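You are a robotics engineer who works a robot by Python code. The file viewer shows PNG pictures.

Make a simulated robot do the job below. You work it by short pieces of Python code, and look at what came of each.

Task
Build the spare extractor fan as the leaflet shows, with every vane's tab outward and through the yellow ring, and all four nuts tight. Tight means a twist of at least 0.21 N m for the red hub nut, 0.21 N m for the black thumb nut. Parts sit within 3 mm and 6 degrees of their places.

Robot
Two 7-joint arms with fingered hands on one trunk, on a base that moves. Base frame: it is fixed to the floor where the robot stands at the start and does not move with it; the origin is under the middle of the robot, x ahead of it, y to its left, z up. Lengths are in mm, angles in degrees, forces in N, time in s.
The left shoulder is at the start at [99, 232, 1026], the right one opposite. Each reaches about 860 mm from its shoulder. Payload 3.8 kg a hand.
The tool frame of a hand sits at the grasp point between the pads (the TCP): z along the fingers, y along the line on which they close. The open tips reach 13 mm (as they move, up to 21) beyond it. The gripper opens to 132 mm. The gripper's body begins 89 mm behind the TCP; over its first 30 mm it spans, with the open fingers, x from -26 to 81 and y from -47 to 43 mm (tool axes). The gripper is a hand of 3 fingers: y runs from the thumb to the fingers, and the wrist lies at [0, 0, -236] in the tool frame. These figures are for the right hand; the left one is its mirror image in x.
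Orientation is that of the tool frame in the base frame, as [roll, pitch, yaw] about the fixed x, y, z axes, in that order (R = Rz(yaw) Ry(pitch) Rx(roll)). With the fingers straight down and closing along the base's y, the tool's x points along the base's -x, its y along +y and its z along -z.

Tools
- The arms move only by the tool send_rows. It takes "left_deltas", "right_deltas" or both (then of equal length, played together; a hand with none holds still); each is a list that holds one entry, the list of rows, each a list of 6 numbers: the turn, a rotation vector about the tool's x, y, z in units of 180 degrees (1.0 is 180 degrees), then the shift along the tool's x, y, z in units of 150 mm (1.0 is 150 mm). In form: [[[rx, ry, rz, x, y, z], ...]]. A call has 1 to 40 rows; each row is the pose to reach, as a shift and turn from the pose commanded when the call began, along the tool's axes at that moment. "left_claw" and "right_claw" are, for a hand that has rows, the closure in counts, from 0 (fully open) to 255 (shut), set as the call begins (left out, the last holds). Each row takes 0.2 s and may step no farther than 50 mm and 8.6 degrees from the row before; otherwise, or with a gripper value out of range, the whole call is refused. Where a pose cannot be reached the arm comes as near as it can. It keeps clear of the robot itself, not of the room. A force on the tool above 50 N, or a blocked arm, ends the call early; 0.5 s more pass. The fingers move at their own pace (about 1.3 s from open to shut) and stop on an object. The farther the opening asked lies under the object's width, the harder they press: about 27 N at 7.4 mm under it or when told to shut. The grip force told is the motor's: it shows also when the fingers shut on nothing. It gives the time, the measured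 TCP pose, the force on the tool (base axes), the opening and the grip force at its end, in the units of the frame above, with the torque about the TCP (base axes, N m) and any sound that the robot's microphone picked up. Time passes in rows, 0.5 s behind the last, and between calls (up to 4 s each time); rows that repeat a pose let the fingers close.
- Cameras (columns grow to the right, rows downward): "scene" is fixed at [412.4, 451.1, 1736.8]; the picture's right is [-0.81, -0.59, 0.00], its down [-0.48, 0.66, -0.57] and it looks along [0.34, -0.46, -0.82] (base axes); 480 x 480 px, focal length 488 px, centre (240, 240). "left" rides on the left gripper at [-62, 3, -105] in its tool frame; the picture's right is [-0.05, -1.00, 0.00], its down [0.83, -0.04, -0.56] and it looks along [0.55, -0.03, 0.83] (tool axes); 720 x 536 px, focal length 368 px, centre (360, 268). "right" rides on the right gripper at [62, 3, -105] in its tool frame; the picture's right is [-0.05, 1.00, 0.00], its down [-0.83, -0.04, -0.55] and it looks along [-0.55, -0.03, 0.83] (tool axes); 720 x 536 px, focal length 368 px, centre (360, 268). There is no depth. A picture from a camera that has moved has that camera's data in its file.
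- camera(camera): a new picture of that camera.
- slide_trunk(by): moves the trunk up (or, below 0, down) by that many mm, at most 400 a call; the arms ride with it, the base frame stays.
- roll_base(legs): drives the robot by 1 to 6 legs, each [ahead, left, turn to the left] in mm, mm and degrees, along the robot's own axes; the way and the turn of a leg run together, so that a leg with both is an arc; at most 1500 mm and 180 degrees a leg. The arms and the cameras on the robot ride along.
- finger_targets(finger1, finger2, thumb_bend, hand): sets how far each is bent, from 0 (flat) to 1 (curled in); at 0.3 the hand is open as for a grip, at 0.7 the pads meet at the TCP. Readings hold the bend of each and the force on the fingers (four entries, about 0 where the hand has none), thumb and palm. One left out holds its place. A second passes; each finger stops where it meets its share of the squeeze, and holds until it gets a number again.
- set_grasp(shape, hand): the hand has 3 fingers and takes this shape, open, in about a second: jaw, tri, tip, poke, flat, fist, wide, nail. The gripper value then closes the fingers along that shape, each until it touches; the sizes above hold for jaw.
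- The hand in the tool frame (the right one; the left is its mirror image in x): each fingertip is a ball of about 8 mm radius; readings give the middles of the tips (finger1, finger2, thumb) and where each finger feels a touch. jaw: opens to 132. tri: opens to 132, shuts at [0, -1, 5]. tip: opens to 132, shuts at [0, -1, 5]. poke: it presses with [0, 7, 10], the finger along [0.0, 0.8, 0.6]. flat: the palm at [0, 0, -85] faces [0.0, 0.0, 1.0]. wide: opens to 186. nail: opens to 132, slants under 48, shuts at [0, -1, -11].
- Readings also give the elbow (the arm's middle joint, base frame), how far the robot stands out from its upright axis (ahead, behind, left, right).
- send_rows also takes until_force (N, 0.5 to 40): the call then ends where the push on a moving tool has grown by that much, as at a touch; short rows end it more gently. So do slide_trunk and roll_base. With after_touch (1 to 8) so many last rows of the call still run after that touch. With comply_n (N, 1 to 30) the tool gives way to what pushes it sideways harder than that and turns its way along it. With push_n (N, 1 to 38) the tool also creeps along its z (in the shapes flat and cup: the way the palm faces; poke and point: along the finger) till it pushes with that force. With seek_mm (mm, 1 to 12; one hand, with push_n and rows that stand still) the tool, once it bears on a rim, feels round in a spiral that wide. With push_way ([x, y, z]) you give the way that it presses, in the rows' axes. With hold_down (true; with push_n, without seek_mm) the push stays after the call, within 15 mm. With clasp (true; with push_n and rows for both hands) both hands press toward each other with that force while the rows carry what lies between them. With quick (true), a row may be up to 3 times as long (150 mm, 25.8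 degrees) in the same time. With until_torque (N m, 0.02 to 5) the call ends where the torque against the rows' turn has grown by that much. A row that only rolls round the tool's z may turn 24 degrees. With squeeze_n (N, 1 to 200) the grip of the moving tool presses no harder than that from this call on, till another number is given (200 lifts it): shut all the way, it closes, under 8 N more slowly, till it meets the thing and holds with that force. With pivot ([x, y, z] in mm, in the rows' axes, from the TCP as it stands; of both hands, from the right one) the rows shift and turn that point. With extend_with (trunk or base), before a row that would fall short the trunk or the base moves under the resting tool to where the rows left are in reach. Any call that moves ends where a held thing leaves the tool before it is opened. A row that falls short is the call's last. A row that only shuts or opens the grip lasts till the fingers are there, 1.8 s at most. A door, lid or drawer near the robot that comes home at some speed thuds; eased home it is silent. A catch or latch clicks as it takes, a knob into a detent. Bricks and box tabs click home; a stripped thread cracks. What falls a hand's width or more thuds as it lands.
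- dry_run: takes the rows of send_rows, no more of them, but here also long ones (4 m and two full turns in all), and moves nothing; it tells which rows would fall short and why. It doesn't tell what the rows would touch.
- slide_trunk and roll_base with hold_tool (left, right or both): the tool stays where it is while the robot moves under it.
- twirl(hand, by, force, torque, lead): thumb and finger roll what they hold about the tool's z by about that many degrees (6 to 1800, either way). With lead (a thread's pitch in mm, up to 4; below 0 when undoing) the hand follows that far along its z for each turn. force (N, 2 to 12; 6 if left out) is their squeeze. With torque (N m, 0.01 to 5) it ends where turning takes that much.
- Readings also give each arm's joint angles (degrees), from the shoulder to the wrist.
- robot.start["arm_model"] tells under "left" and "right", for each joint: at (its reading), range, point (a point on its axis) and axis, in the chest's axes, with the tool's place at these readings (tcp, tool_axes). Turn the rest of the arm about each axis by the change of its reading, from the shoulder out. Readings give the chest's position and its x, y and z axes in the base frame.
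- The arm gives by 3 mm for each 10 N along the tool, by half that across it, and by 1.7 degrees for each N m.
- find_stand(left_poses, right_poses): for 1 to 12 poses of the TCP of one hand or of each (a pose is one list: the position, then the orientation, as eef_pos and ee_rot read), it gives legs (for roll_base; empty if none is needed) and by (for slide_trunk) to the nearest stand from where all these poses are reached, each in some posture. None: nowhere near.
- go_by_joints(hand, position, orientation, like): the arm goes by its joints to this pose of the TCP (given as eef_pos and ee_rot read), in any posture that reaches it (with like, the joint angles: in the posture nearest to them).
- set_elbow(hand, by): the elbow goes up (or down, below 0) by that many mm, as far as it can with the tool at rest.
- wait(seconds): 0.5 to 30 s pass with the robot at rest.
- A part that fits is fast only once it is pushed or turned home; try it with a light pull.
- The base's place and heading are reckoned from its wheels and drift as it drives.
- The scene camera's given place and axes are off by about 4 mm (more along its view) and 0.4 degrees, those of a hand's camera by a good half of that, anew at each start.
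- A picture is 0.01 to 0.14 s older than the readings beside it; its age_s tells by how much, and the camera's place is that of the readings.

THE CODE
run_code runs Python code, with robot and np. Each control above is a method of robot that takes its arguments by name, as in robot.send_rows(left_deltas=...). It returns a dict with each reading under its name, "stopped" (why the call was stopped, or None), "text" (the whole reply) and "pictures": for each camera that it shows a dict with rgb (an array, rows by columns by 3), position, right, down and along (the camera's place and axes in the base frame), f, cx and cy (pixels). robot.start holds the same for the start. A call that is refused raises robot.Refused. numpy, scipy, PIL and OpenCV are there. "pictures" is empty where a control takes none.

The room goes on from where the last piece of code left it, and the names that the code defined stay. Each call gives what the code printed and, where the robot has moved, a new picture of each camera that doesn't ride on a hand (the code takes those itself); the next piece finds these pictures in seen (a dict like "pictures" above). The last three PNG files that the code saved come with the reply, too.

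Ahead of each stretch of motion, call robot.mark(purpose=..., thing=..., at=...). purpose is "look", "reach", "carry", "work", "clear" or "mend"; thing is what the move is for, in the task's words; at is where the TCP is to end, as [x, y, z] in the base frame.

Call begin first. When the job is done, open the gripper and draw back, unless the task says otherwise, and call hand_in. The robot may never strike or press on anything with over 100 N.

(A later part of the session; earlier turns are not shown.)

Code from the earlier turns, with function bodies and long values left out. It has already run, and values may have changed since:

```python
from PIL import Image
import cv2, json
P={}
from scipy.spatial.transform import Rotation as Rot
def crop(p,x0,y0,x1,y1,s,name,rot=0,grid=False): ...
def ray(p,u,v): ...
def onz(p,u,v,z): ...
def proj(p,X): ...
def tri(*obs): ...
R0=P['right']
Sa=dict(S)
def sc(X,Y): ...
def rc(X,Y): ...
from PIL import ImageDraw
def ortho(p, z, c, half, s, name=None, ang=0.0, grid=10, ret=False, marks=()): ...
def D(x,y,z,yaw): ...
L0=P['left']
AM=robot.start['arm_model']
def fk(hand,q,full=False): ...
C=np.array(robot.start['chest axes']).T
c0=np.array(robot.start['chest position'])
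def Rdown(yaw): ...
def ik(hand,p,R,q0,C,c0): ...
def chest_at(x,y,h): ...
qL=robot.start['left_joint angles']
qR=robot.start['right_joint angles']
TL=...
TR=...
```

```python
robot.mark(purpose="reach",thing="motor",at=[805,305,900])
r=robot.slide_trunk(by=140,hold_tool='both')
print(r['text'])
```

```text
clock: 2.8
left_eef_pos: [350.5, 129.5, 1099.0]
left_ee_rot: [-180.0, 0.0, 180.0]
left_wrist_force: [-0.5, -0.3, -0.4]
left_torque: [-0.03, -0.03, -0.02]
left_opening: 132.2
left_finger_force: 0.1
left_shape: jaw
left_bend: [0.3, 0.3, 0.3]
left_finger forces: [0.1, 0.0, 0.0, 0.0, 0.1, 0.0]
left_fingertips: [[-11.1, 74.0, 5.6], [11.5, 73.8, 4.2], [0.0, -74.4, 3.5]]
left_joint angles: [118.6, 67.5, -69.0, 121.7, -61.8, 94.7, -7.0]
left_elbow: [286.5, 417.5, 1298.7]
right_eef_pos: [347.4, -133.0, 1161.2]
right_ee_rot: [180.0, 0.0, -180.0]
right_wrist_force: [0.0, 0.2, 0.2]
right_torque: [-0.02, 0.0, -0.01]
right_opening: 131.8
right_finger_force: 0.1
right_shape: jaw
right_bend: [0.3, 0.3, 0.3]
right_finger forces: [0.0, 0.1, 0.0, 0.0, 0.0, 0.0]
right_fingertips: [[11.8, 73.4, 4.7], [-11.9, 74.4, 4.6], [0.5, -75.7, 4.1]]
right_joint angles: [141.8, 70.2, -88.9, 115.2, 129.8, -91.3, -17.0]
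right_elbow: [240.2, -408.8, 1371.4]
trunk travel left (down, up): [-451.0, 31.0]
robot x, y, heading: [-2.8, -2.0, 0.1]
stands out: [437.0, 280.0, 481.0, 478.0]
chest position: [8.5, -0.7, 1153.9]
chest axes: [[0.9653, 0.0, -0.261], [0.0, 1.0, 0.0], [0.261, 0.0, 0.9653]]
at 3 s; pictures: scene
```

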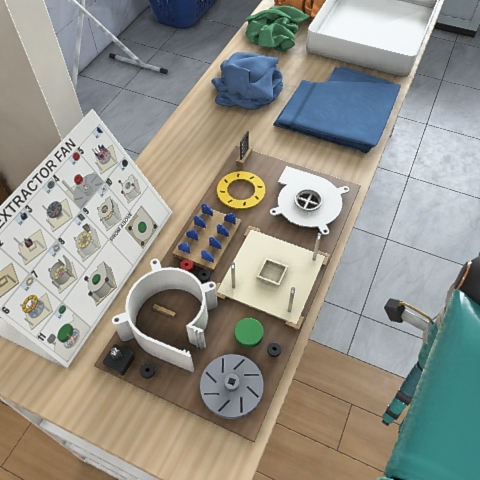

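```python
C=np.array(r['chest axes']).T;c0=np.array(r['chest position'])
qL=r['left_joint angles'];qR=r['right_joint angles']
for x in (280,310):
    y=-27-(678-x)*np.tan(np.radians(10))+15
    Cc,cc=chest_at(x,y,10);print(x,y)
    for h,T,q0 in (('left',TL,qL),('right',TR,qR)):
        for k,t in T.items():
            q,e,m=ik(h,t[:3],Rdown(t[3]),q0,Cc,cc);print('  ',h,k,q.round(0),round(e,1),round(m))
print(robot.find_stand(left_poses=[D(*t) for t in TL.values()],right_poses=[D(*t) for t in TR.values()]))
```

```text
280 -82.17813832196906
   left motor [ 94.  60. -87.  72. -82.  75.  32.] 0.0 40
   left motorup [111.  64. -91.  72. -73.  86.  30.] 0.0 29
   left imp [ 86.  78. -82. 129. -97.  73.  71.] 0.0 15
   left impup [107.  85. -81. 129. -76.  83.  66.] 0.0 15
   left ctr [108.  34. -92. 103. -88.  72.  91.] 0.0 41
   left ctrup [127.  41. -86. 101. -66.  81.  84.] 0.0 34
   left red [101.  31. -90.  64. -82.  75.  53.] 0.0 40
   left nut [  93.   62.  -89.  134. -102.   74.   94.] 0.0 10
   left p2 [117.  50. -87. 126. -78.  75.  98.] 0.0 18
   right gr [ 93.  61. -79.  71.  96. -82.  29.] 0.0 33
   right grup [108.  64. -84.  68. 104. -91.  27.] 0.0 24
   right ring [ 91.  52. -80.  79.  90. -78.  46.] 0.0 37
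   right v [102.  18. -78.  47.  91. -84.  50.] 0.0 31
   right vup [112.  21. -80.  48.  99. -91.  50.] 0.0 24
   right ctr [105.  40. -87. 108.  92. -77.  90.] 0.0 36
   right ctrup [120.  46. -81. 106. 110. -85.  85.] 0.0 30
   right p1 [112.  57. -84. 130. 100. -78.  95.] 0.0 14
310 -76.88832890071511
   left motor [ 93.  64. -86.  83. -84.  74.  37.] 0.0 41
   left motorup [110.  69. -90.  83. -73.  85.  35.] 0.0 30
   left imp [ 83.  80. -80. 135. -99.  74.  75.] 0.0 9
   left impup [106.  88. -79. 136. -75.  83.  70.] 0.0 8
   left ctr [108.  34. -92. 109. -89.  71.  97.] 0.0 35
   left ctrup [127.  42. -85. 107. -66.  80.  90.] 0.0 35
   left red [102.  35. -90.  75. -84.  73.  60.] 0.0 42
   left nut [  91.   61.  -89.  140. -105.   76.  100.] 0.0 4
   left p2 [117.  50. -87. 131. -79.  74. 104.] 0.0 13
   right gr [ 92.  66. -79.  81.  96. -81.  34.] 0.0 34
   right grup [108.  70. -84.  79. 105. -90.  32.] 0.0 25
   right ring [ 90.  56. -81.  88.  89. -77.  52.] 0.0 38
   right v [103.  23. -81.  61.  93. -82.  59.] 0.0 33
   right vup [113.  26. -82.  61. 102. -88.  58.] 0.0 27
   right ctr [106.  41. -87. 114.  91. -76.  96.] 0.0 30
   right ctrup [121.  46. -80. 112. 110. -84.  91.] 0.0 31
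   right p1 [113.  57. -84. 136. 100. -77. 101.] 0.0 8
{'stopped': None, 'text': 'legs: [[375.0, -150.0, 0.0], [0.0, 0.0, 30.0]]\nby: -100.0', 'legs': [[375.0, -150.0, 0.0], [0.0, 0.0, 30.0]], 'by': -100.0, 'pictures': {}}
at 3 s; pictures: scene
```

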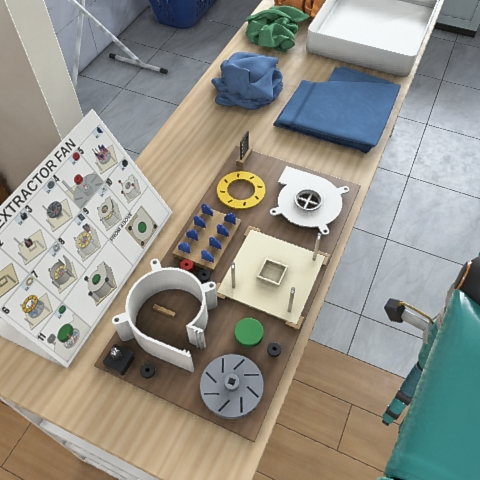

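```python
def rel(t,st):
    Rz=Rot.from_euler('z',-st[2],degrees=True).as_matrix()
    p=Rz@(np.array(t[:3],float)-[st[0],st[1],0])+[-2.8,-2,0]
    return D(*p.tolist(),t[3]-st[2])
for st in [(280,-82,10),(310,-70,10)]:
    print(st)
    for h,T in (('left',TL),('right',TR)):
        for k,t in T.items():
            x=robot.find_stand(**{h+'_poses':[rel(t,st)]});print('  ',h,k,x['legs'],x['by'])
```

```text
(280, -82, 10)
   left motor [] -100.0
   left motorup [[75.0, 0.0, 0.0]] 0.0
   left imp [] 0.0
   left impup [] 0.0
   left ctr [] 0.0
   left ctrup [] 0.0
   left red [[75.0, 0.0, 0.0]] 0.0
   left nut [] 0.0
   left p2 [] 0.0
   right gr [[75.0, 0.0, 0.0]] 0.0
   right grup [[75.0, 0.0, 0.0]] 0.0
   right ring [] -100.0
   right v [[75.0, 75.0, 0.0]] 0.0
   right vup [[75.0, 75.0, 0.0]] 0.0
   right ctr [] 0.0
   right ctrup [] 0.0
   right p1 [] 0.0
(310, -70, 10)
   left motor [] -100.0
   left motorup [] -100.0
   left imp [] 0.0
   left impup [] 0.0
   left ctr [] 0.0
   left ctrup [] 0.0
   left red [] -100.0
   left nut [] 0.0
   left p2 [] 0.0
   right gr [] -100.0
   right grup [[75.0, 0.0, 0.0]] 0.0
   right ring [] 0.0
   right v [[75.0, 0.0, 0.0]] 0.0
   right vup [[75.0, 0.0, 0.0]] 0.0
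   right ctr [] 0.0
   right ctrup [] 0.0
   right p1 [] 0.0
at 3 s; pictures: scene
```

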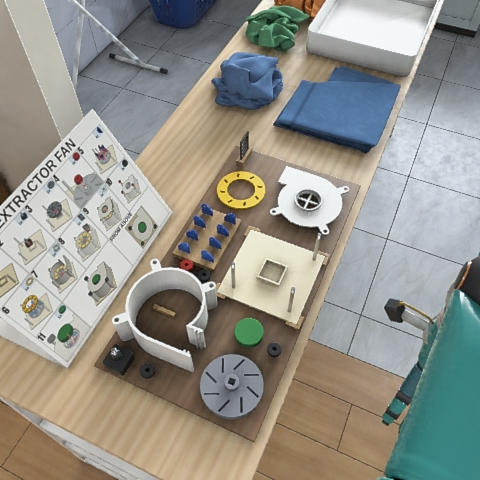

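```python
from scipy.spatial.transform import Slerp
ST=dict(r)
def upd(r):
    global ST
    for k,v in r.items():
        if k not in('pictures','text'): ST[k]=v
    return r
def pose(h):
    return np.array(ST[h+'_eef_pos'],float),Rot.from_euler('xyz',ST[h+'_ee_rot'],degrees=True).as_matrix()
def torows(p0,R0_,poses):
    return [list(map(float,np.r_[Rot.from_matrix(R0_.T@R).as_rotvec()/np.pi,R0_.T@(np.array(p)-p0)/150])) for p,R in poses]
for st in [(290,-72,10),(320,-66,10)]:
  print(st)
  for h,T in (('left',TL),('right',TR)):
    for k,t in T.items():
        d=rel(t,st);p0,Rr=pose(h)
        x=robot.dry_run(**{h+'_deltas':[torows(p0,Rr,[(d[:3],Rdown(d[5]))])]});print('  ',h,k,x['text'][:300].replace('\n',' | '))
```

```text
(290, -72, 10)
   left motor every row is in reach | left fingertips at the last pose, as now bent (base frame): [[494.0, 291.0, 856.0], [494.0, 267.0, 856.0], [643.0, 279.0, 857.0]]
   left motorup every row is in reach | left fingertips at the last pose, as now bent (base frame): [[494.0, 291.0, 996.0], [494.0, 267.0, 996.0], [643.0, 279.0, 997.0]]
   left imp every row is in reach | left fingertips at the last pose, as now bent (base frame): [[280.0, 239.0, 851.0], [280.0, 215.0, 851.0], [429.0, 227.0, 852.0]]
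   left impup every row is in reach | left fingertips at the last pose, as now bent (base frame): [[280.0, 239.0, 986.0], [280.0, 215.0, 986.0], [429.0, 227.0, 987.0]]
   left ctr every row is in reach | left fingertips at the last pose, as now bent (base frame): [[312.0, -14.0, 861.0], [312.0, -38.0, 861.0], [461.0, -26.0, 862.0]]
   left ctrup every row is in reach | left fingertips at the last pose, as now bent (base frame): [[312.0, -14.0, 1036.0], [312.0, -38.0, 1036.0], [461.0, -26.0, 1037.0]]
   left red every row is in reach | left fingertips at the last pose, as now bent (base frame): [[484.0, 52.0, 841.0], [484.0, 28.0, 841.0], [633.0, 40.0, 842.0]]
   left nut every row is in reach | left fingertips at the last pose, as now bent (base frame): [[235.0, 144.0, 841.0], [235.0, 120.0, 841.0], [384.0, 132.0, 842.0]]
   left p2 every row is in reach | left fingertips at the last pose, as now bent (base frame): [[245.0, 52.0, 956.0], [245.0, 28.0, 956.0], [394.0, 40.0, 957.0]]
   right gr every row is in reach | right fingertips at the last pose, as now bent (base frame): [[650.0, -303.0, 896.0], [650.0, -327.0, 896.0], [501.0, -315.0, 897.0]]
   right grup every row is in reach | right fingertips at the last pose, as now bent (base frame): [[650.0, -303.0, 1016.0], [650.0, -327.0, 1016.0], [501.0, -315.0, 1017.0]]
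   right ring every row is in reach | right fingertips at the last pose, as now bent (base frame): [[623.0, -195.0, 841.0], [623.0, -219.0, 841.0], [474.0, -207.0, 842.0]]
   right v every row is in reach | right fingertips at the last pose, as now bent (base frame): [[647.0, 22.0, 876.0], [647.0, -2.0, 876.0], [498.0, 10.0, 877.0]]
   right vup every row is in reach | right fingertips at the last pose, as now bent (base frame): [[647.0, 22.0, 976.0], [647.0, -2.0, 976.0], [498.0, 10.0, 977.0]]
   right ctr every row is in reach | right fingertips at the last pose, as now bent (base frame): [[461.0, -13.0, 886.0], [461.0, -37.0, 886.0], [312.0, -25.0, 887.0]]
   right ctrup every row is in reach | right fingertips at the last pose, as now bent (base frame): [[461.0, -13.0, 1026.0], [461.0, -37.0, 1026.0], [312.0, -25.0, 1027.0]]
   right p1 every row is in reach | right fingertips at the last pose, as now bent (base frame): [[394.0, -85.0, 956.0], [394.0, -109.0, 956.0], [245.0, -97.0, 957.0]]
(320, -66, 10)
   left motor every row is in reach | left fingertips at the last pose, as now bent (base frame): [[464.0, 290.0, 856.0], [464.0, 266.0, 856.0], [613.0, 278.0, 857.0]]
   left motorup every row is in reach | left fingertips at the last pose, as now bent (base frame): [[464.0, 290.0, 996.0], [464.0, 266.0, 996.0], [613.0, 278.0, 997.0]]
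   left imp every row is in reach | left fingertips at the last pose, as now bent (base frame): [[249.0, 239.0, 851.0], [249.0, 215.0, 851.0], [398.0, 227.0, 852.0]]
   left impup every row is in reach | left fingertips at the last pose, as now bent (base frame): [[249.0, 239.0, 986.0], [249.0, 215.0, 986.0], [398.0, 227.0, 987.0]]
   left ctr every row is in reach | left fingertips at the last pose, as now bent (base frame): [[281.0, -15.0, 861.0], [281.0, -39.0, 861.0], [430.0, -27.0, 862.0]]
   left ctrup every row is in reach | left fingertips at the last pose, as now bent (base frame): [[281.0, -15.0, 1036.0], [281.0, -39.0, 1036.0], [430.0, -27.0, 1037.0]]
   left red every row is in reach | left fingertips at the last pose, as now bent (base frame): [[453.0, 51.0, 841.0], [453.0, 27.0, 841.0], [602.0, 39.0, 842.0]]
   left nut every row is in reach | left fingertips at the last pose, as now bent (base frame): [[204.0, 143.0, 841.0], [204.0, 119.0, 841.0], [353.0, 131.0, 842.0]]
   left p2 every row is in reach | left fingertips at the last pose, as now bent (base frame): [[214.0, 51.0, 956.0], [214.0, 27.0, 956.0], [363.0, 39.0, 957.0]]
   right gr every row is in reach | right fingertips at the last pose, as now bent (base frame): [[619.0, -304.0, 896.0], [619.0, -328.0, 896.0], [470.0, -316.0, 897.0]]
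   right grup every row is in reach | right fingertips at the last pose, as now bent (base frame): [[620.0, -304.0, 1016.0], [620.0, -328.0, 1016.0], [471.0, -316.0, 1017.0]]
   right ring every row is in reach | right fingertips at the last pose, as now bent (base frame): [[593.0, -196.0, 841.0], [593.0, -220.0, 841.0], [444.0, -208.0, 842.0]]
   right v every row is in reach | right fingertips at the last pose, as now bent (base frame): [[616.0, 22.0, 876.0], [616.0, -2.0, 876.0], [467.0, 10.0, 877.0]]
   right vup every row is in reach | right fingertips at the last pose, as now bent (base frame): [[616.0, 22.0, 976.0], [616.0, -2.0, 976.0], [467.0, 10.0, 977.0]]
   right ctr every row is in reach | right fingertips at the last pose, as now bent (base frame): [[430.0, -14.0, 886.0], [430.0, -38.0, 886.0], [281.0, -26.0, 887.0]]
   right ctrup every row is in reach | right fingertips at the last pose, as now bent (base frame): [[430.0, -14.0, 1026.0], [430.0, -38.0, 1026.0], [281.0, -26.0, 1027.0]]
   right p1 every row is in reach | right fingertips at the last pose, as now bent (base frame): [[364.0, -86.0, 956.0], [364.0, -110.0, 956.0], [215.0, -98.0, 957.0]]
at 3 s; pictures: scene
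```

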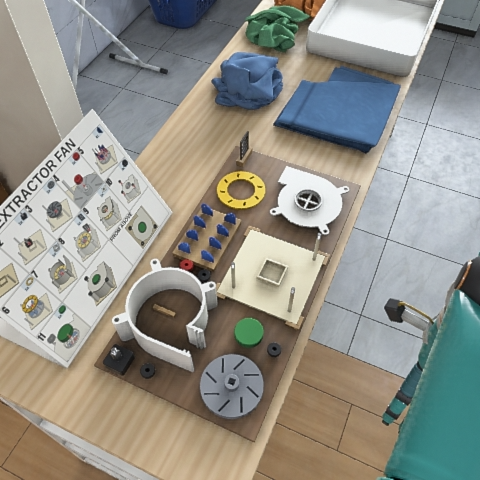

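```python
robot.mark(purpose="reach",thing="motor",at=[805,305,900])
r=upd(robot.roll_base(legs=[[292,-88,10]]))
print(r['text'])
def cam(c,n=1):
    ps=[robot.camera(camera=c)['pictures'][c] for i in range(n)]
    p=dict(ps[-1]);p['rgb']=np.mean([q['rgb'].astype(float) for q in ps],0).round().astype(np.uint8)
    if c!='scene': p['tool']=pose(c); p['hand']=c
    return p
R1=cam('right',3);L1=cam('left',3)
crop(R1,0,0,720,536,2,'a.png');crop(L1,0,0,720,536,2,'b.png')
```

```text
clock: 5.3
left_eef_pos: [624.0, 126.7, 1099.1]
left_ee_rot: [180.0, -0.1, -170.2]
left_wrist_force: [0.1, -1.0, -0.6]
left_torque: [0.03, 0.01, 0.0]
left_opening: 132.2
left_finger_force: 0.0
left_shape: jaw
left_bend: [0.3, 0.3, 0.3]
left_finger forces: [0.1, 0.0, 0.1, 0.1, 0.1, 0.0]
left_fingertips: [[-11.1, 74.0, 5.6], [11.5, 73.8, 4.2], [0.0, -74.4, 3.5]]
left_joint angles: [118.7, 67.5, -69.0, 121.7, -61.8, 94.8, -7.0]
left_elbow: [512.6, 403.1, 1297.8]
right_eef_pos: [666.4, -132.6, 1162.6]
right_ee_rot: [179.9, -0.1, -170.2]
right_wrist_force: [-0.7, 0.0, 0.1]
right_torque: [0.03, 0.0, 0.03]
right_opening: 131.8
right_finger_force: 0.0
right_shape: jaw
right_bend: [0.3, 0.3, 0.3]
right_finger forces: [0.0, 0.0, 0.0, 0.0, 0.0, 0.0]
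right_fingertips: [[11.8, 73.4, 4.7], [-11.9, 74.4, 4.6], [0.5, -75.7, 4.1]]
right_joint angles: [141.9, 70.2, -88.9, 115.2, 129.8, -91.4, -16.9]
right_elbow: [609.9, -420.7, 1373.4]
trunk travel left (down, up): [-450.0, 32.0]
robot x, y, heading: [304.2, -56.8, 9.6]
stands out: [437.0, 280.0, 481.0, 478.0]
chest position: [310.7, -58.7, 1156.0]
chest axes: [[0.9513, 0.1633, -0.2615], [-0.1691, 0.9856, 0.0002], [0.2577, 0.044, 0.9652]]
at 5 s; pictures: scene, a.png, b.png
```

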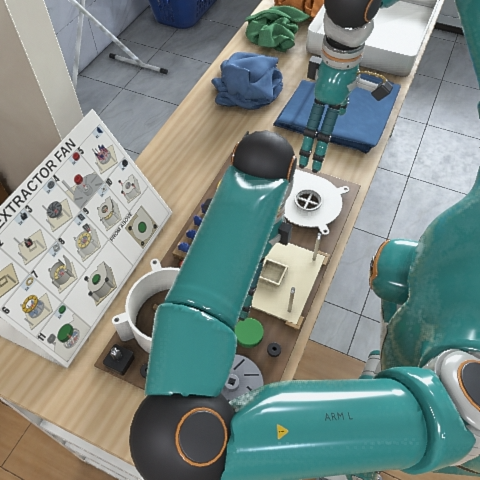

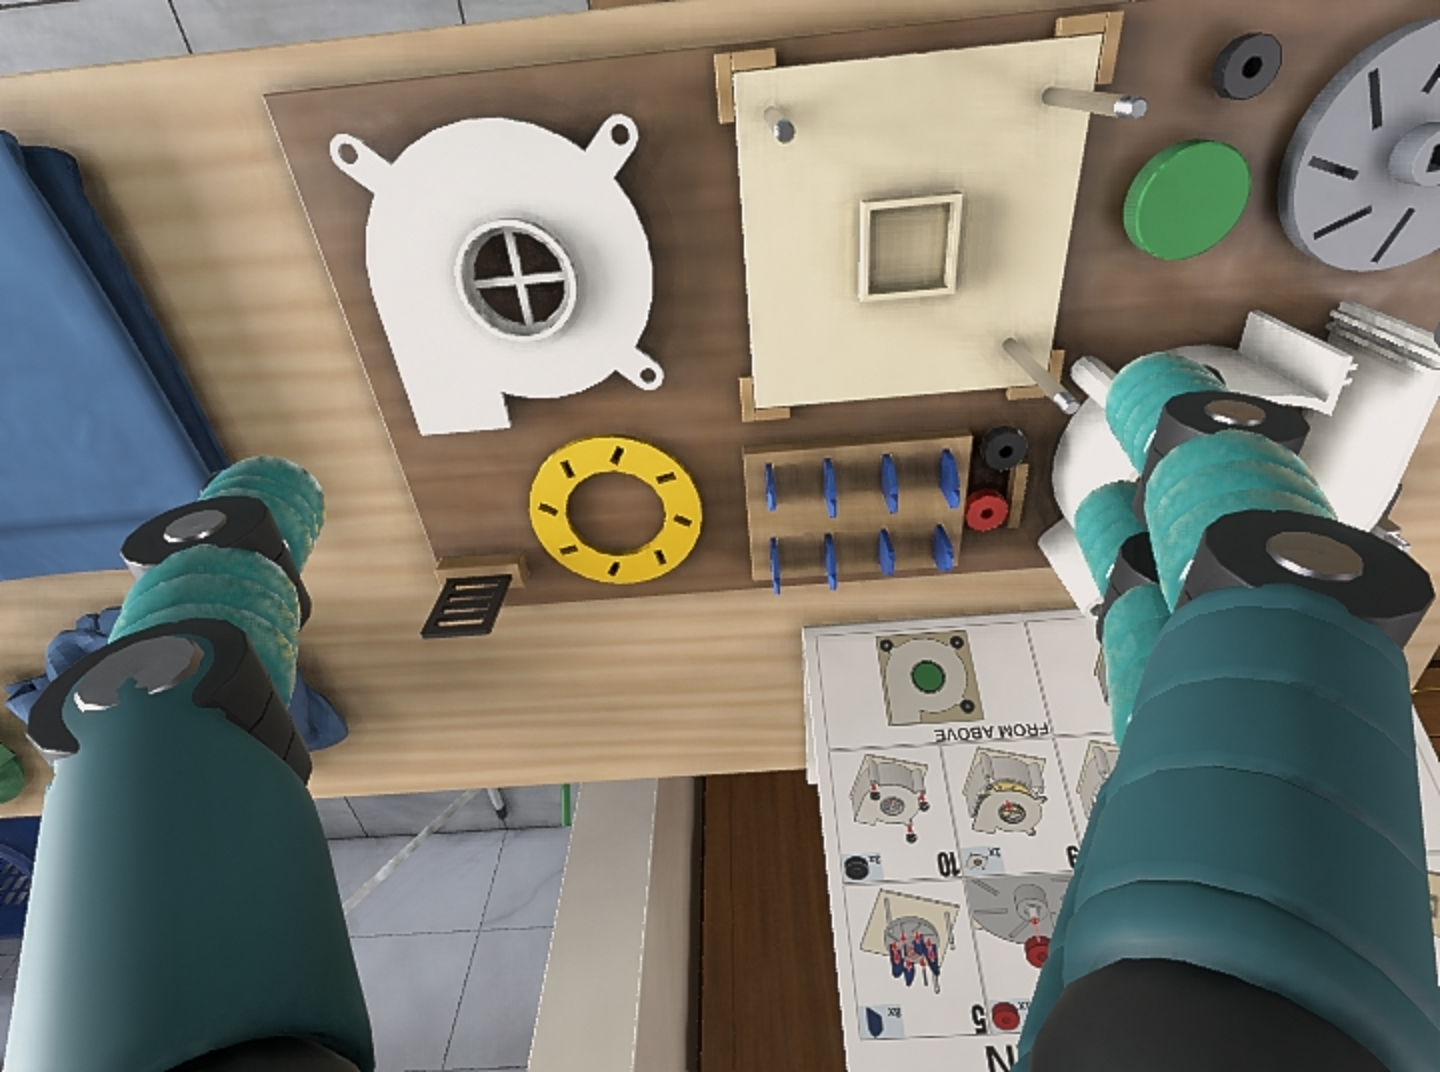

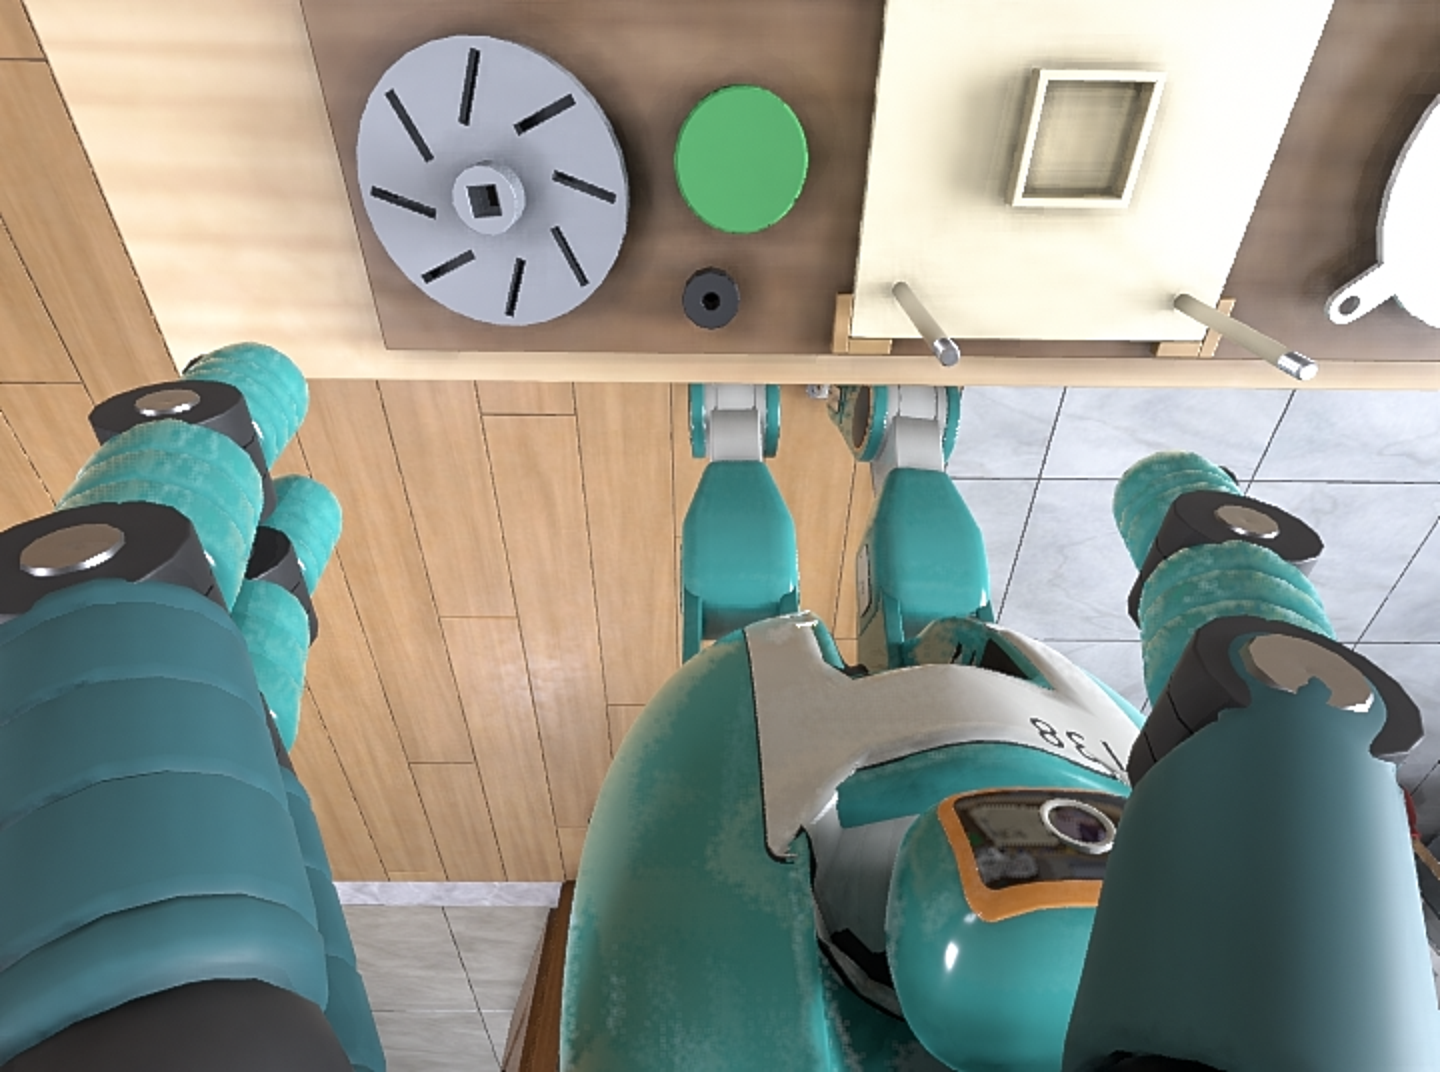

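```python
VIEWS={'R1':R1,'L1':L1}
C=np.array(r['chest axes']).T;c0=np.array(r['chest position'])
def yaw_of(R): return np.degrees(np.arctan2(R[1,0],R[0,0]))
def claw(op): return int(np.clip(round(255*(1-op/132.0)),0,255))
def smooth_path(h,wps,step=38,astep=7.5,n=None,rnd=0.0):
    """wps: list of (pos, R). Returns eased list of poses from the measured pose through the waypoints."""
    p0,Rq=pose(h);ps=[p0]+[np.array(w[0],float) for w in wps];Rs=[Rq]+[w[1] for w in wps]
    dp=[];dr=[]
    for i in range(len(ps)-1):
        rv=Rot.from_matrix(Rs[i].T@Rs[i+1]).as_rotvec()
        c=max(np.linalg.norm(ps[i+1]-ps[i])/step,np.degrees(np.linalg.norm(rv))/astep,1e-3)
        dp.append(c);dr.append(rv)
    cum=np.r_[0,np.cumsum(dp)];T=cum[-1]
    N=n or max(int(np.ceil(T+1.5)),2)
    # trapezoid easing
    t=(np.arange(N)+.5);v=np.minimum(1,np.minimum(t,N-t)/1.5+0.15);s=np.cumsum(v)/v.sum()*T
    out=[]
    for x in s:
        i=min(np.searchsorted(cum,x,side='right')-1,len(dp)-1);f=min((x-cum[i])/dp[i],1)
        out.append((ps[i]+(ps[i+1]-ps[i])*f,Rs[i]@Rot.from_rotvec(dr[i]*f).as_matrix()))
    return out
def brief(r,hs):
    for h in hs:
        print(h,'pos',r[h+'_eef_pos'],'rot',r[h+'_ee_rot'],'F',r[h+'_wrist_force'],'T',r[h+'_torque'],'open',r[h+'_opening'],'grip',r[h+'_finger_force'])
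    extra=[l for l in r['text'].split('\n') if not l.startswith(('left_','right_','trunk tr','robot x','stands out','chest '))]
    print('  ',extra,'| stopped:',r['stopped'])
def go(left=None,right=None,lc=None,rc=None,step=38,astep=7.5,hold=0,dry=False,quiet=False,**kw):
    W={h:w for h,w in (('left',left),('right',right)) if w is not None}
    W={h:[((w[0],Rdown(w[1])) if np.isscalar(w[1]) else w) for w in ws] for h,ws in W.items()}
    N=max(len(smooth_path(h,w,step,astep)) for h,w in W.items())
    args={}
    for h,w in W.items():
        path=smooth_path(h,w,step,astep,n=N);path+= [path[-1]]*hold
        args[h+'_deltas']=[torows(*pose(h),path)]
    if dry:
        x=robot.dry_run(**args);print(N,x['text']);return x
    if lc is not None: args['left_claw']=lc
    if rc is not None: args['right_claw']=rc
    r=upd(robot.send_rows(**args,**kw))
    if not quiet or r['stopped']: brief(r,W)
    return r
A=dict(left=[((803,305,975),-78)],right=[((705,-295,1110),215)])
go(**A,dry=True)
robot.mark(purpose="reach",thing="motor",at=[803,305,975])
r=go(**A,lc=claw(76))
print(r['text'])
VIEWS['L2']=L2=cam('left',3);VIEWS['R2']=R2=cam('right',3)
crop(L2,0,0,720,536,2,'a.png');crop(R2,0,0,720,536,2,'b.png')
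```

```text
14 every row is in reach
left fingertips at the last pose, as now bent (base frame): [[728.0, 300.0, 971.0], [733.0, 277.0, 971.0], [876.0, 319.0, 972.0]]
right fingertips at the last pose, as now bent (base frame): [[652.0, -241.0, 1104.0], [672.0, -227.0, 1104.0], [747.0, -356.0, 1106.0]]
left pos [802.0, 302.3, 976.9] rot [-179.8, 0.1, -78.3] F [0.5, 0.0, -0.6] T [0.01, -0.02, 0.01] open 76.6 grip 0.1
right pos [704.9, -295.0, 1110.1] rot [179.9, 0.1, -145.0] F [0.0, -0.5, -0.1] T [0.02, -0.03, 0.01] open 131.8 grip 0.0
   ['clock: 8.5', "left joints allow a turn about the tool's z of: [210.0, -130.0]", "right joints allow a turn about the tool's z of: [240.0, -110.0]"] | stopped: None
clock: 8.5
left_eef_pos: [802.0, 302.3, 976.9]
left_ee_rot: [-179.8, 0.1, -78.3]
left_wrist_force: [0.5, 0.0, -0.6]
left_torque: [0.01, -0.02, 0.01]
left_opening: 76.6
left_finger_force: 0.1
left_shape: jaw
left_bend: [0.47, 0.47, 0.48]
left_finger forces: [0.0, 0.0, 0.0, 0.0, 0.0, 0.0]
left_fingertips: [[-12.1, 46.1, 4.7], [11.5, 46.0, 6.1], [0.0, -46.8, 5.2]]
left_joint angles: [104.5, 66.1, -85.3, 82.2, -77.4, 84.7, 39.6]
left_elbow: [522.9, 414.6, 1231.6]
right_eef_pos: [704.9, -295.0, 1110.1]
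right_ee_rot: [179.9, 0.1, -145.0]
right_wrist_force: [0.0, -0.5, -0.1]
right_torque: [0.02, -0.03, 0.01]
right_opening: 131.8
right_finger_force: 0.0
right_shape: jaw
right_bend: [0.3, 0.3, 0.3]
right_finger forces: [0.0, 0.0, 0.0, 0.0, 0.0, 0.0]
right_fingertips: [[11.8, 73.4, 4.7], [-11.9, 74.4, 4.6], [0.5, -75.7, 4.1]]
right_joint angles: [127.6, 96.6, -87.9, 121.2, 118.4, -96.1, -63.8]
right_elbow: [537.2, -538.0, 1299.2]
left joints allow a turn about the tool's z of: [210.0, -130.0]
right joints allow a turn about the tool's z of: [240.0, -110.0]
trunk travel left (down, up): [-450.0, 32.0]
robot x, y, heading: [304.4, -56.9, 9.6]
stands out: [631.0, 280.0, 506.0, 589.0]
chest position: [308.8, -59.8, 1158.0]
chest axes: [[0.9532, 0.1636, -0.2543], [-0.1692, 0.9856, 0.0], [0.2507, 0.043, 0.9671]]
at 8 s; pictures: scene, a.png, b.png
```

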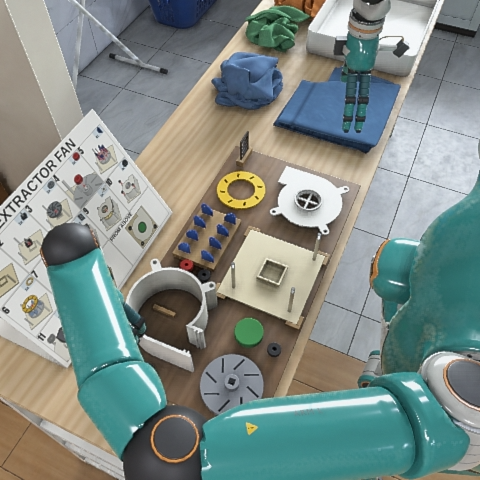

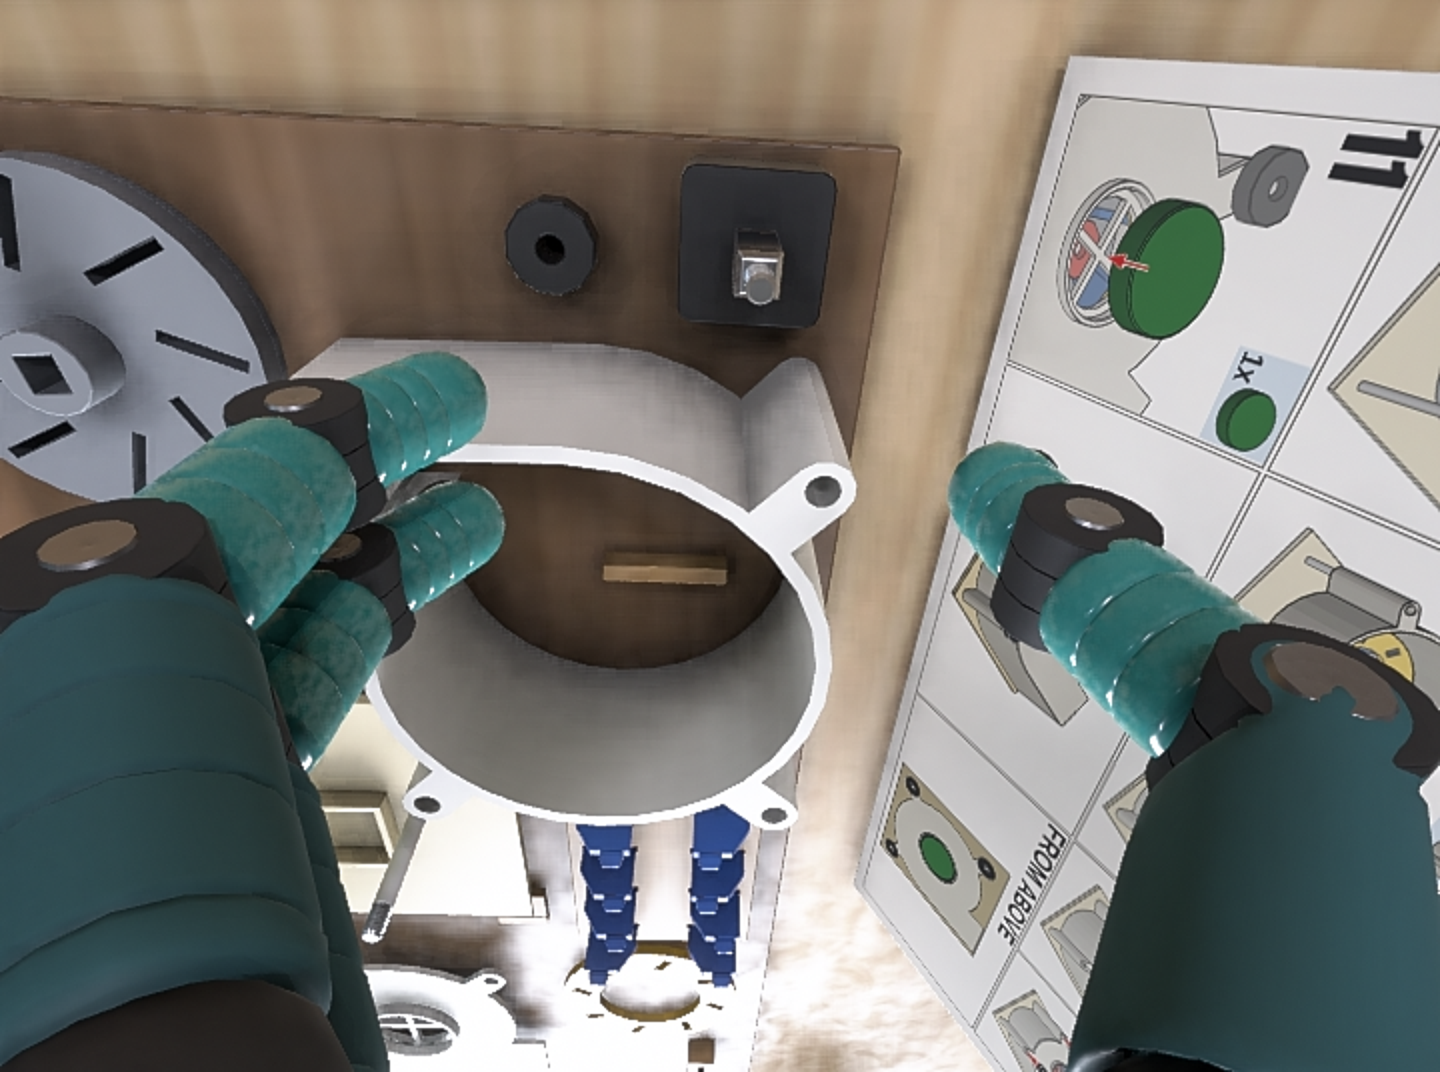

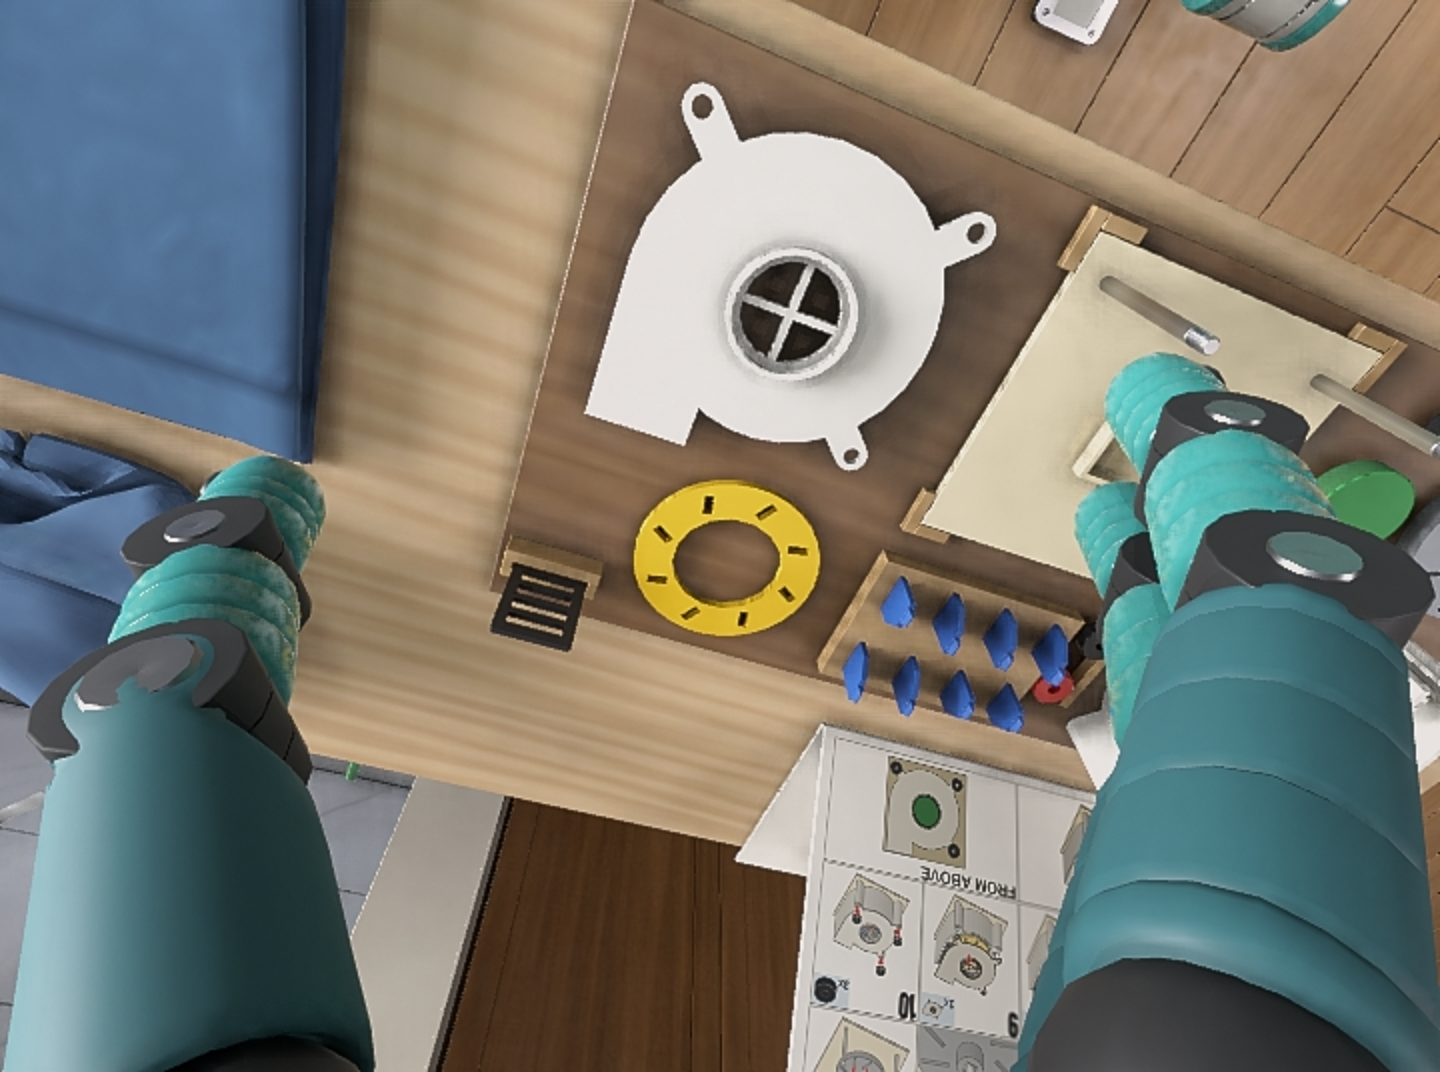

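```python
x=robot.camera(camera='left');print(x.keys());print(x['text'])
p=x['pictures']['left'];print(p['position'],L2['position'],pose('left')[0]+pose('left')[1]@np.array([-62,3,-105]))
crop(L2,270,390,390,510,9,'a.png',rot=180,grid=10)
crop(R2,400,270,570,390,8,'b.png',rot=180,grid=10)
crop(L2,320,65,440,185,9,'c.png',grid=10)
```

```text
dict_keys(['stopped', 'text', 'taken', 'pictures'])
taken
[ 785.4  361.1 1079.5] [ 785.4  361.1 1079.5] [ 786.2  362.1 1082. ]
at 8 s; pictures: a.png, b.png, c.png
```

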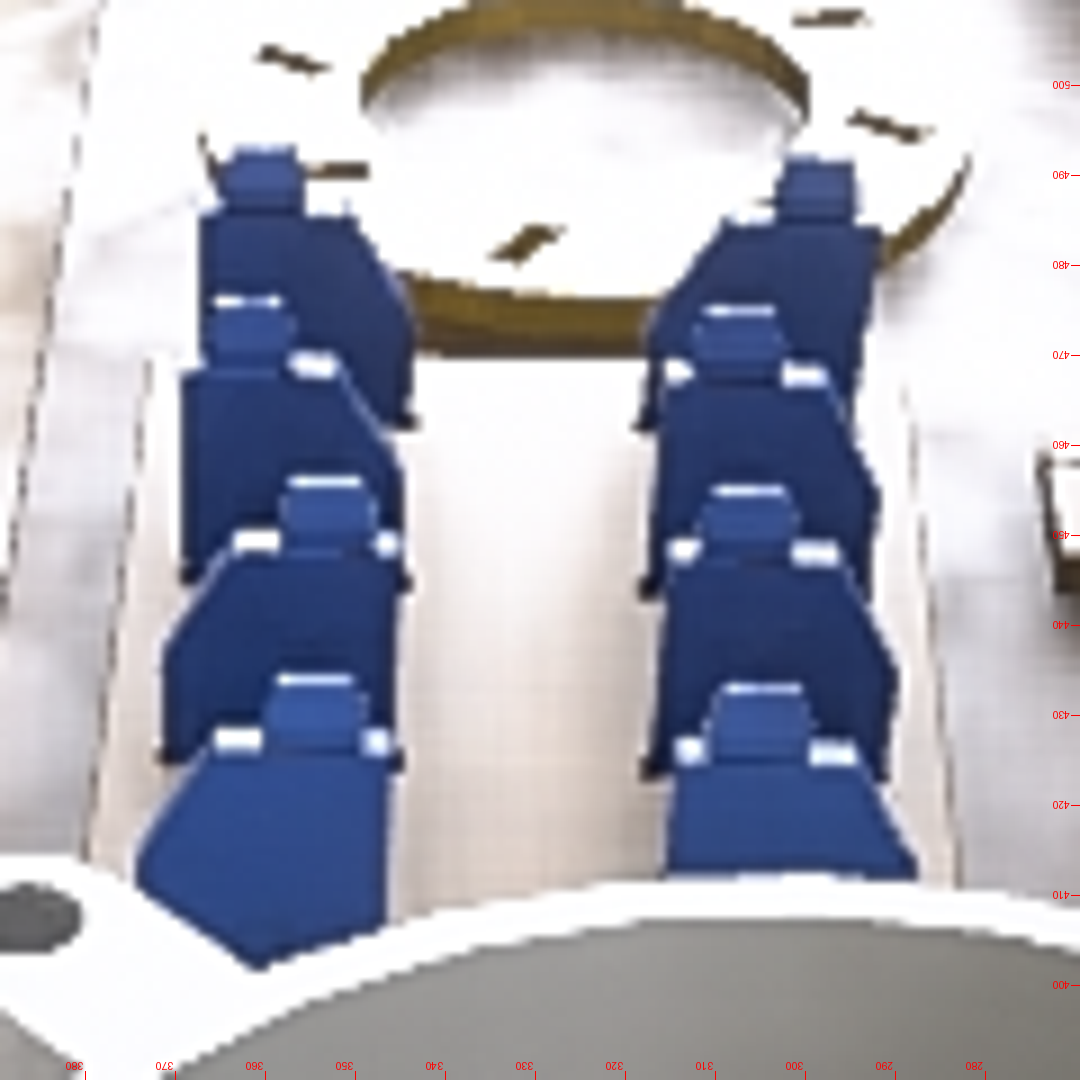

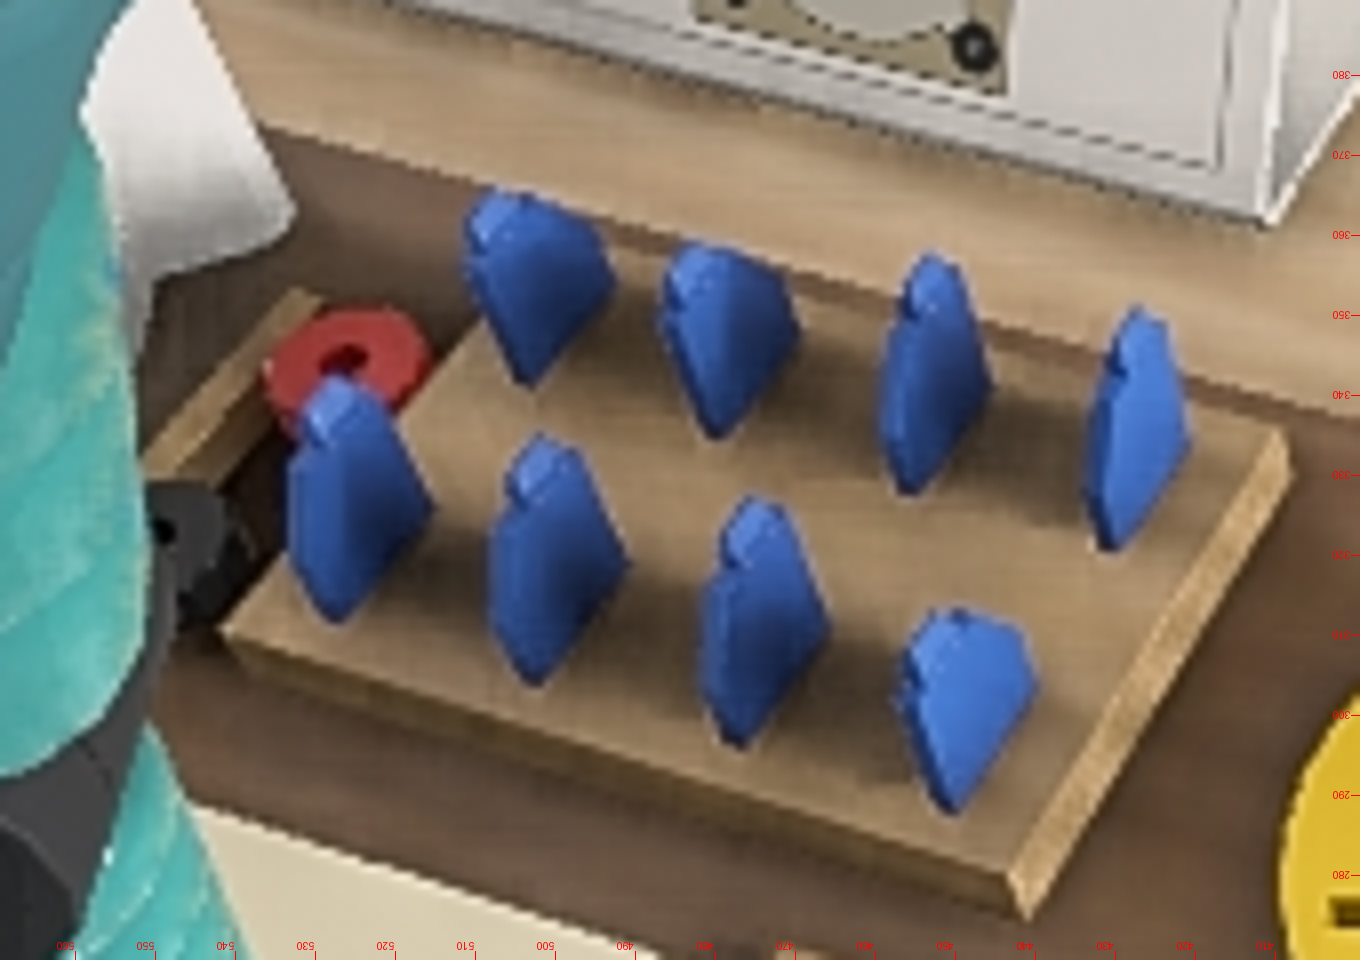

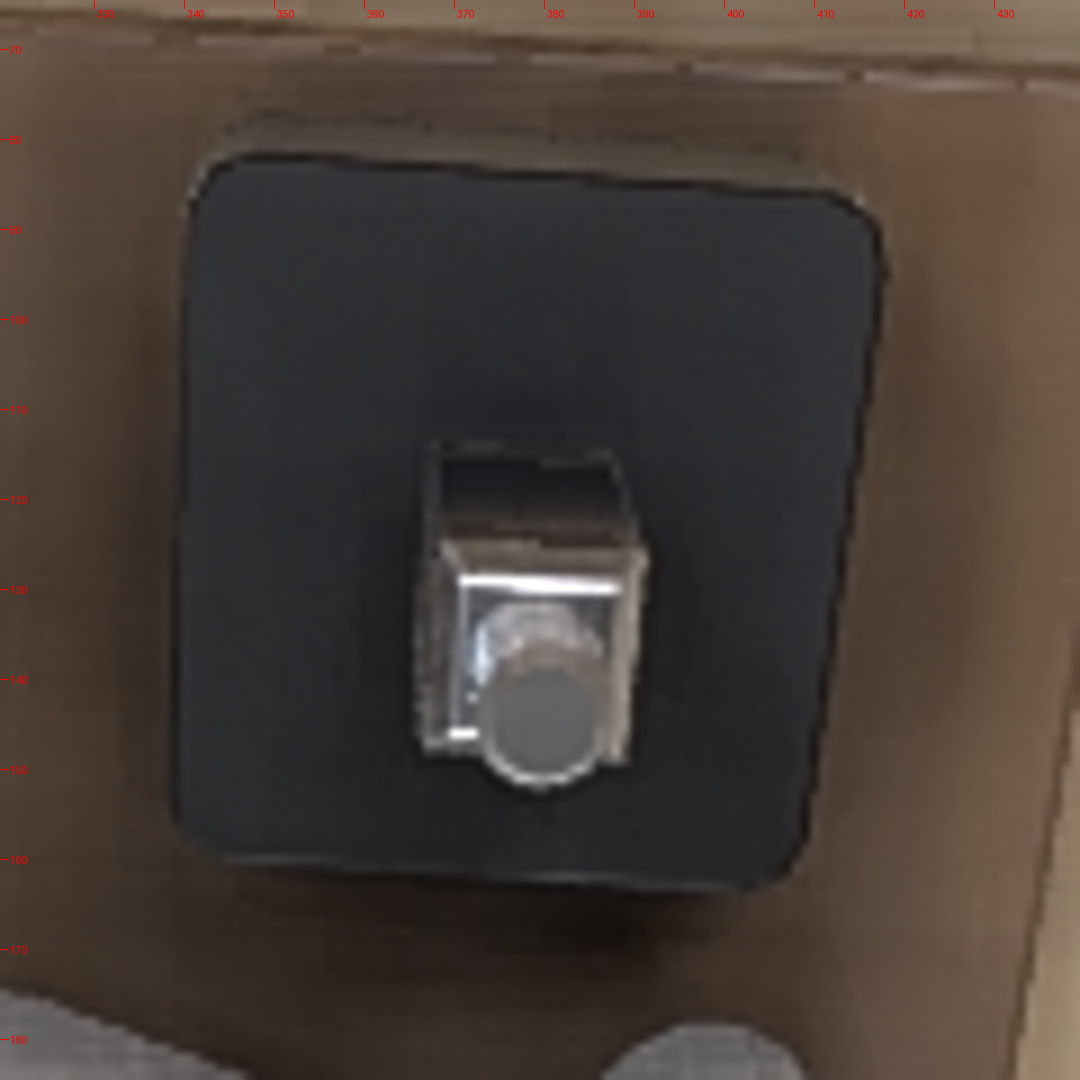

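```python
np.set_printoptions(precision=2,suppress=True)
def camR(p): return np.stack([p['right'],p['down'],p['along']],1)
s0=robot.start
chk=[('L0',L0,(np.array(s0['left_eef_pos']),Rot.from_euler('xyz',s0['left_ee_rot'],degrees=True).as_matrix())),('R0',R0,(np.array(s0['right_eef_pos']),Rot.from_euler('xyz',s0['right_ee_rot'],degrees=True).as_matrix()))]+[(k,v,v['tool']) for k,v in VIEWS.items()]
for k,p,(t,Rr) in chk:
    print(k,Rr.T@(p['position']-t),np.round((Rr.T@camR(p)).T*100,2).tolist())
for i in range(3):
    x=robot.camera(camera='right')['pictures']['right'];print(x['position'],x['along']*100,x['age_s'])
x=robot.dry_run(left_deltas=[[[0,0,0,0,0,0]]],right_deltas=[[[0,0,0,0,0,0]]]);print(x)
```

```text
L0 [ -62.18    2.7  -104.49] [[-5.25, -99.86, -0.22], [83.06, -4.25, -55.52], [55.43, -3.1, 83.17]]
R0 [  60.82    5.12 -105.12] [[-5.27, 99.86, -0.21], [-83.15, -4.5, -55.37], [-55.3, -2.74, 83.27]]
R1 [  61.03    4.5  -102.99] [[-5.53, 99.84, -0.04], [-83.04, -4.62, -55.53], [-55.45, -3.04, 83.17]]
L1 [ -60.93    1.32 -105.71] [[-5.06, -99.87, 0.06], [83.03, -4.25, -55.58], [55.52, -2.77, 83.13]]
L2 [ -61.12    3.97 -102.51] [[-5.46, -99.85, 0.21], [83.02, -4.65, -55.56], [55.48, -2.84, 83.14]]
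R2 [  60.64    3.46 -104.4 ] [[-5.0, 99.87, -0.07], [-83.23, -4.21, -55.26], [-55.2, -2.71, 83.34]]
[ 653.2 -327.2 1214.4] [ 46.81  29.64 -83.25] 0.048
[ 653.2 -327.2 1214.4] [ 46.81  29.64 -83.25] 0.048
[ 653.2 -327.2 1214.4] [ 46.81  29.64 -83.25] 0.048
{'stopped': None, 'text': 'every row is in reach\nleft fingertips at the last pose, as now bent (base frame): [[755.0, 306.0, 970.0], [760.0, 283.0, 970.0], [849.0, 314.0, 971.0]]\nright fingertips at the last pose, as now bent (base frame): [[652.0, -241.0, 1104.0], [672.0, -227.0, 1104.0], [747.0, -356.0, 1106.0]]', 'every row is in reach': '', 'left fingertips at the last pose, as now bent (base frame)': [[755.0, 306.0, 970.0], [760.0, 283.0, 970.0], [849.0, 314.0, 971.0]], 'right fingertips at the last pose, as now bent (base frame)': [[652.0, -241.0, 1104.0], [672.0, -227.0, 1104.0], [747.0, -356.0, 1106.0]], 'pictures': {}}
at 8 s; pictures: scene
```

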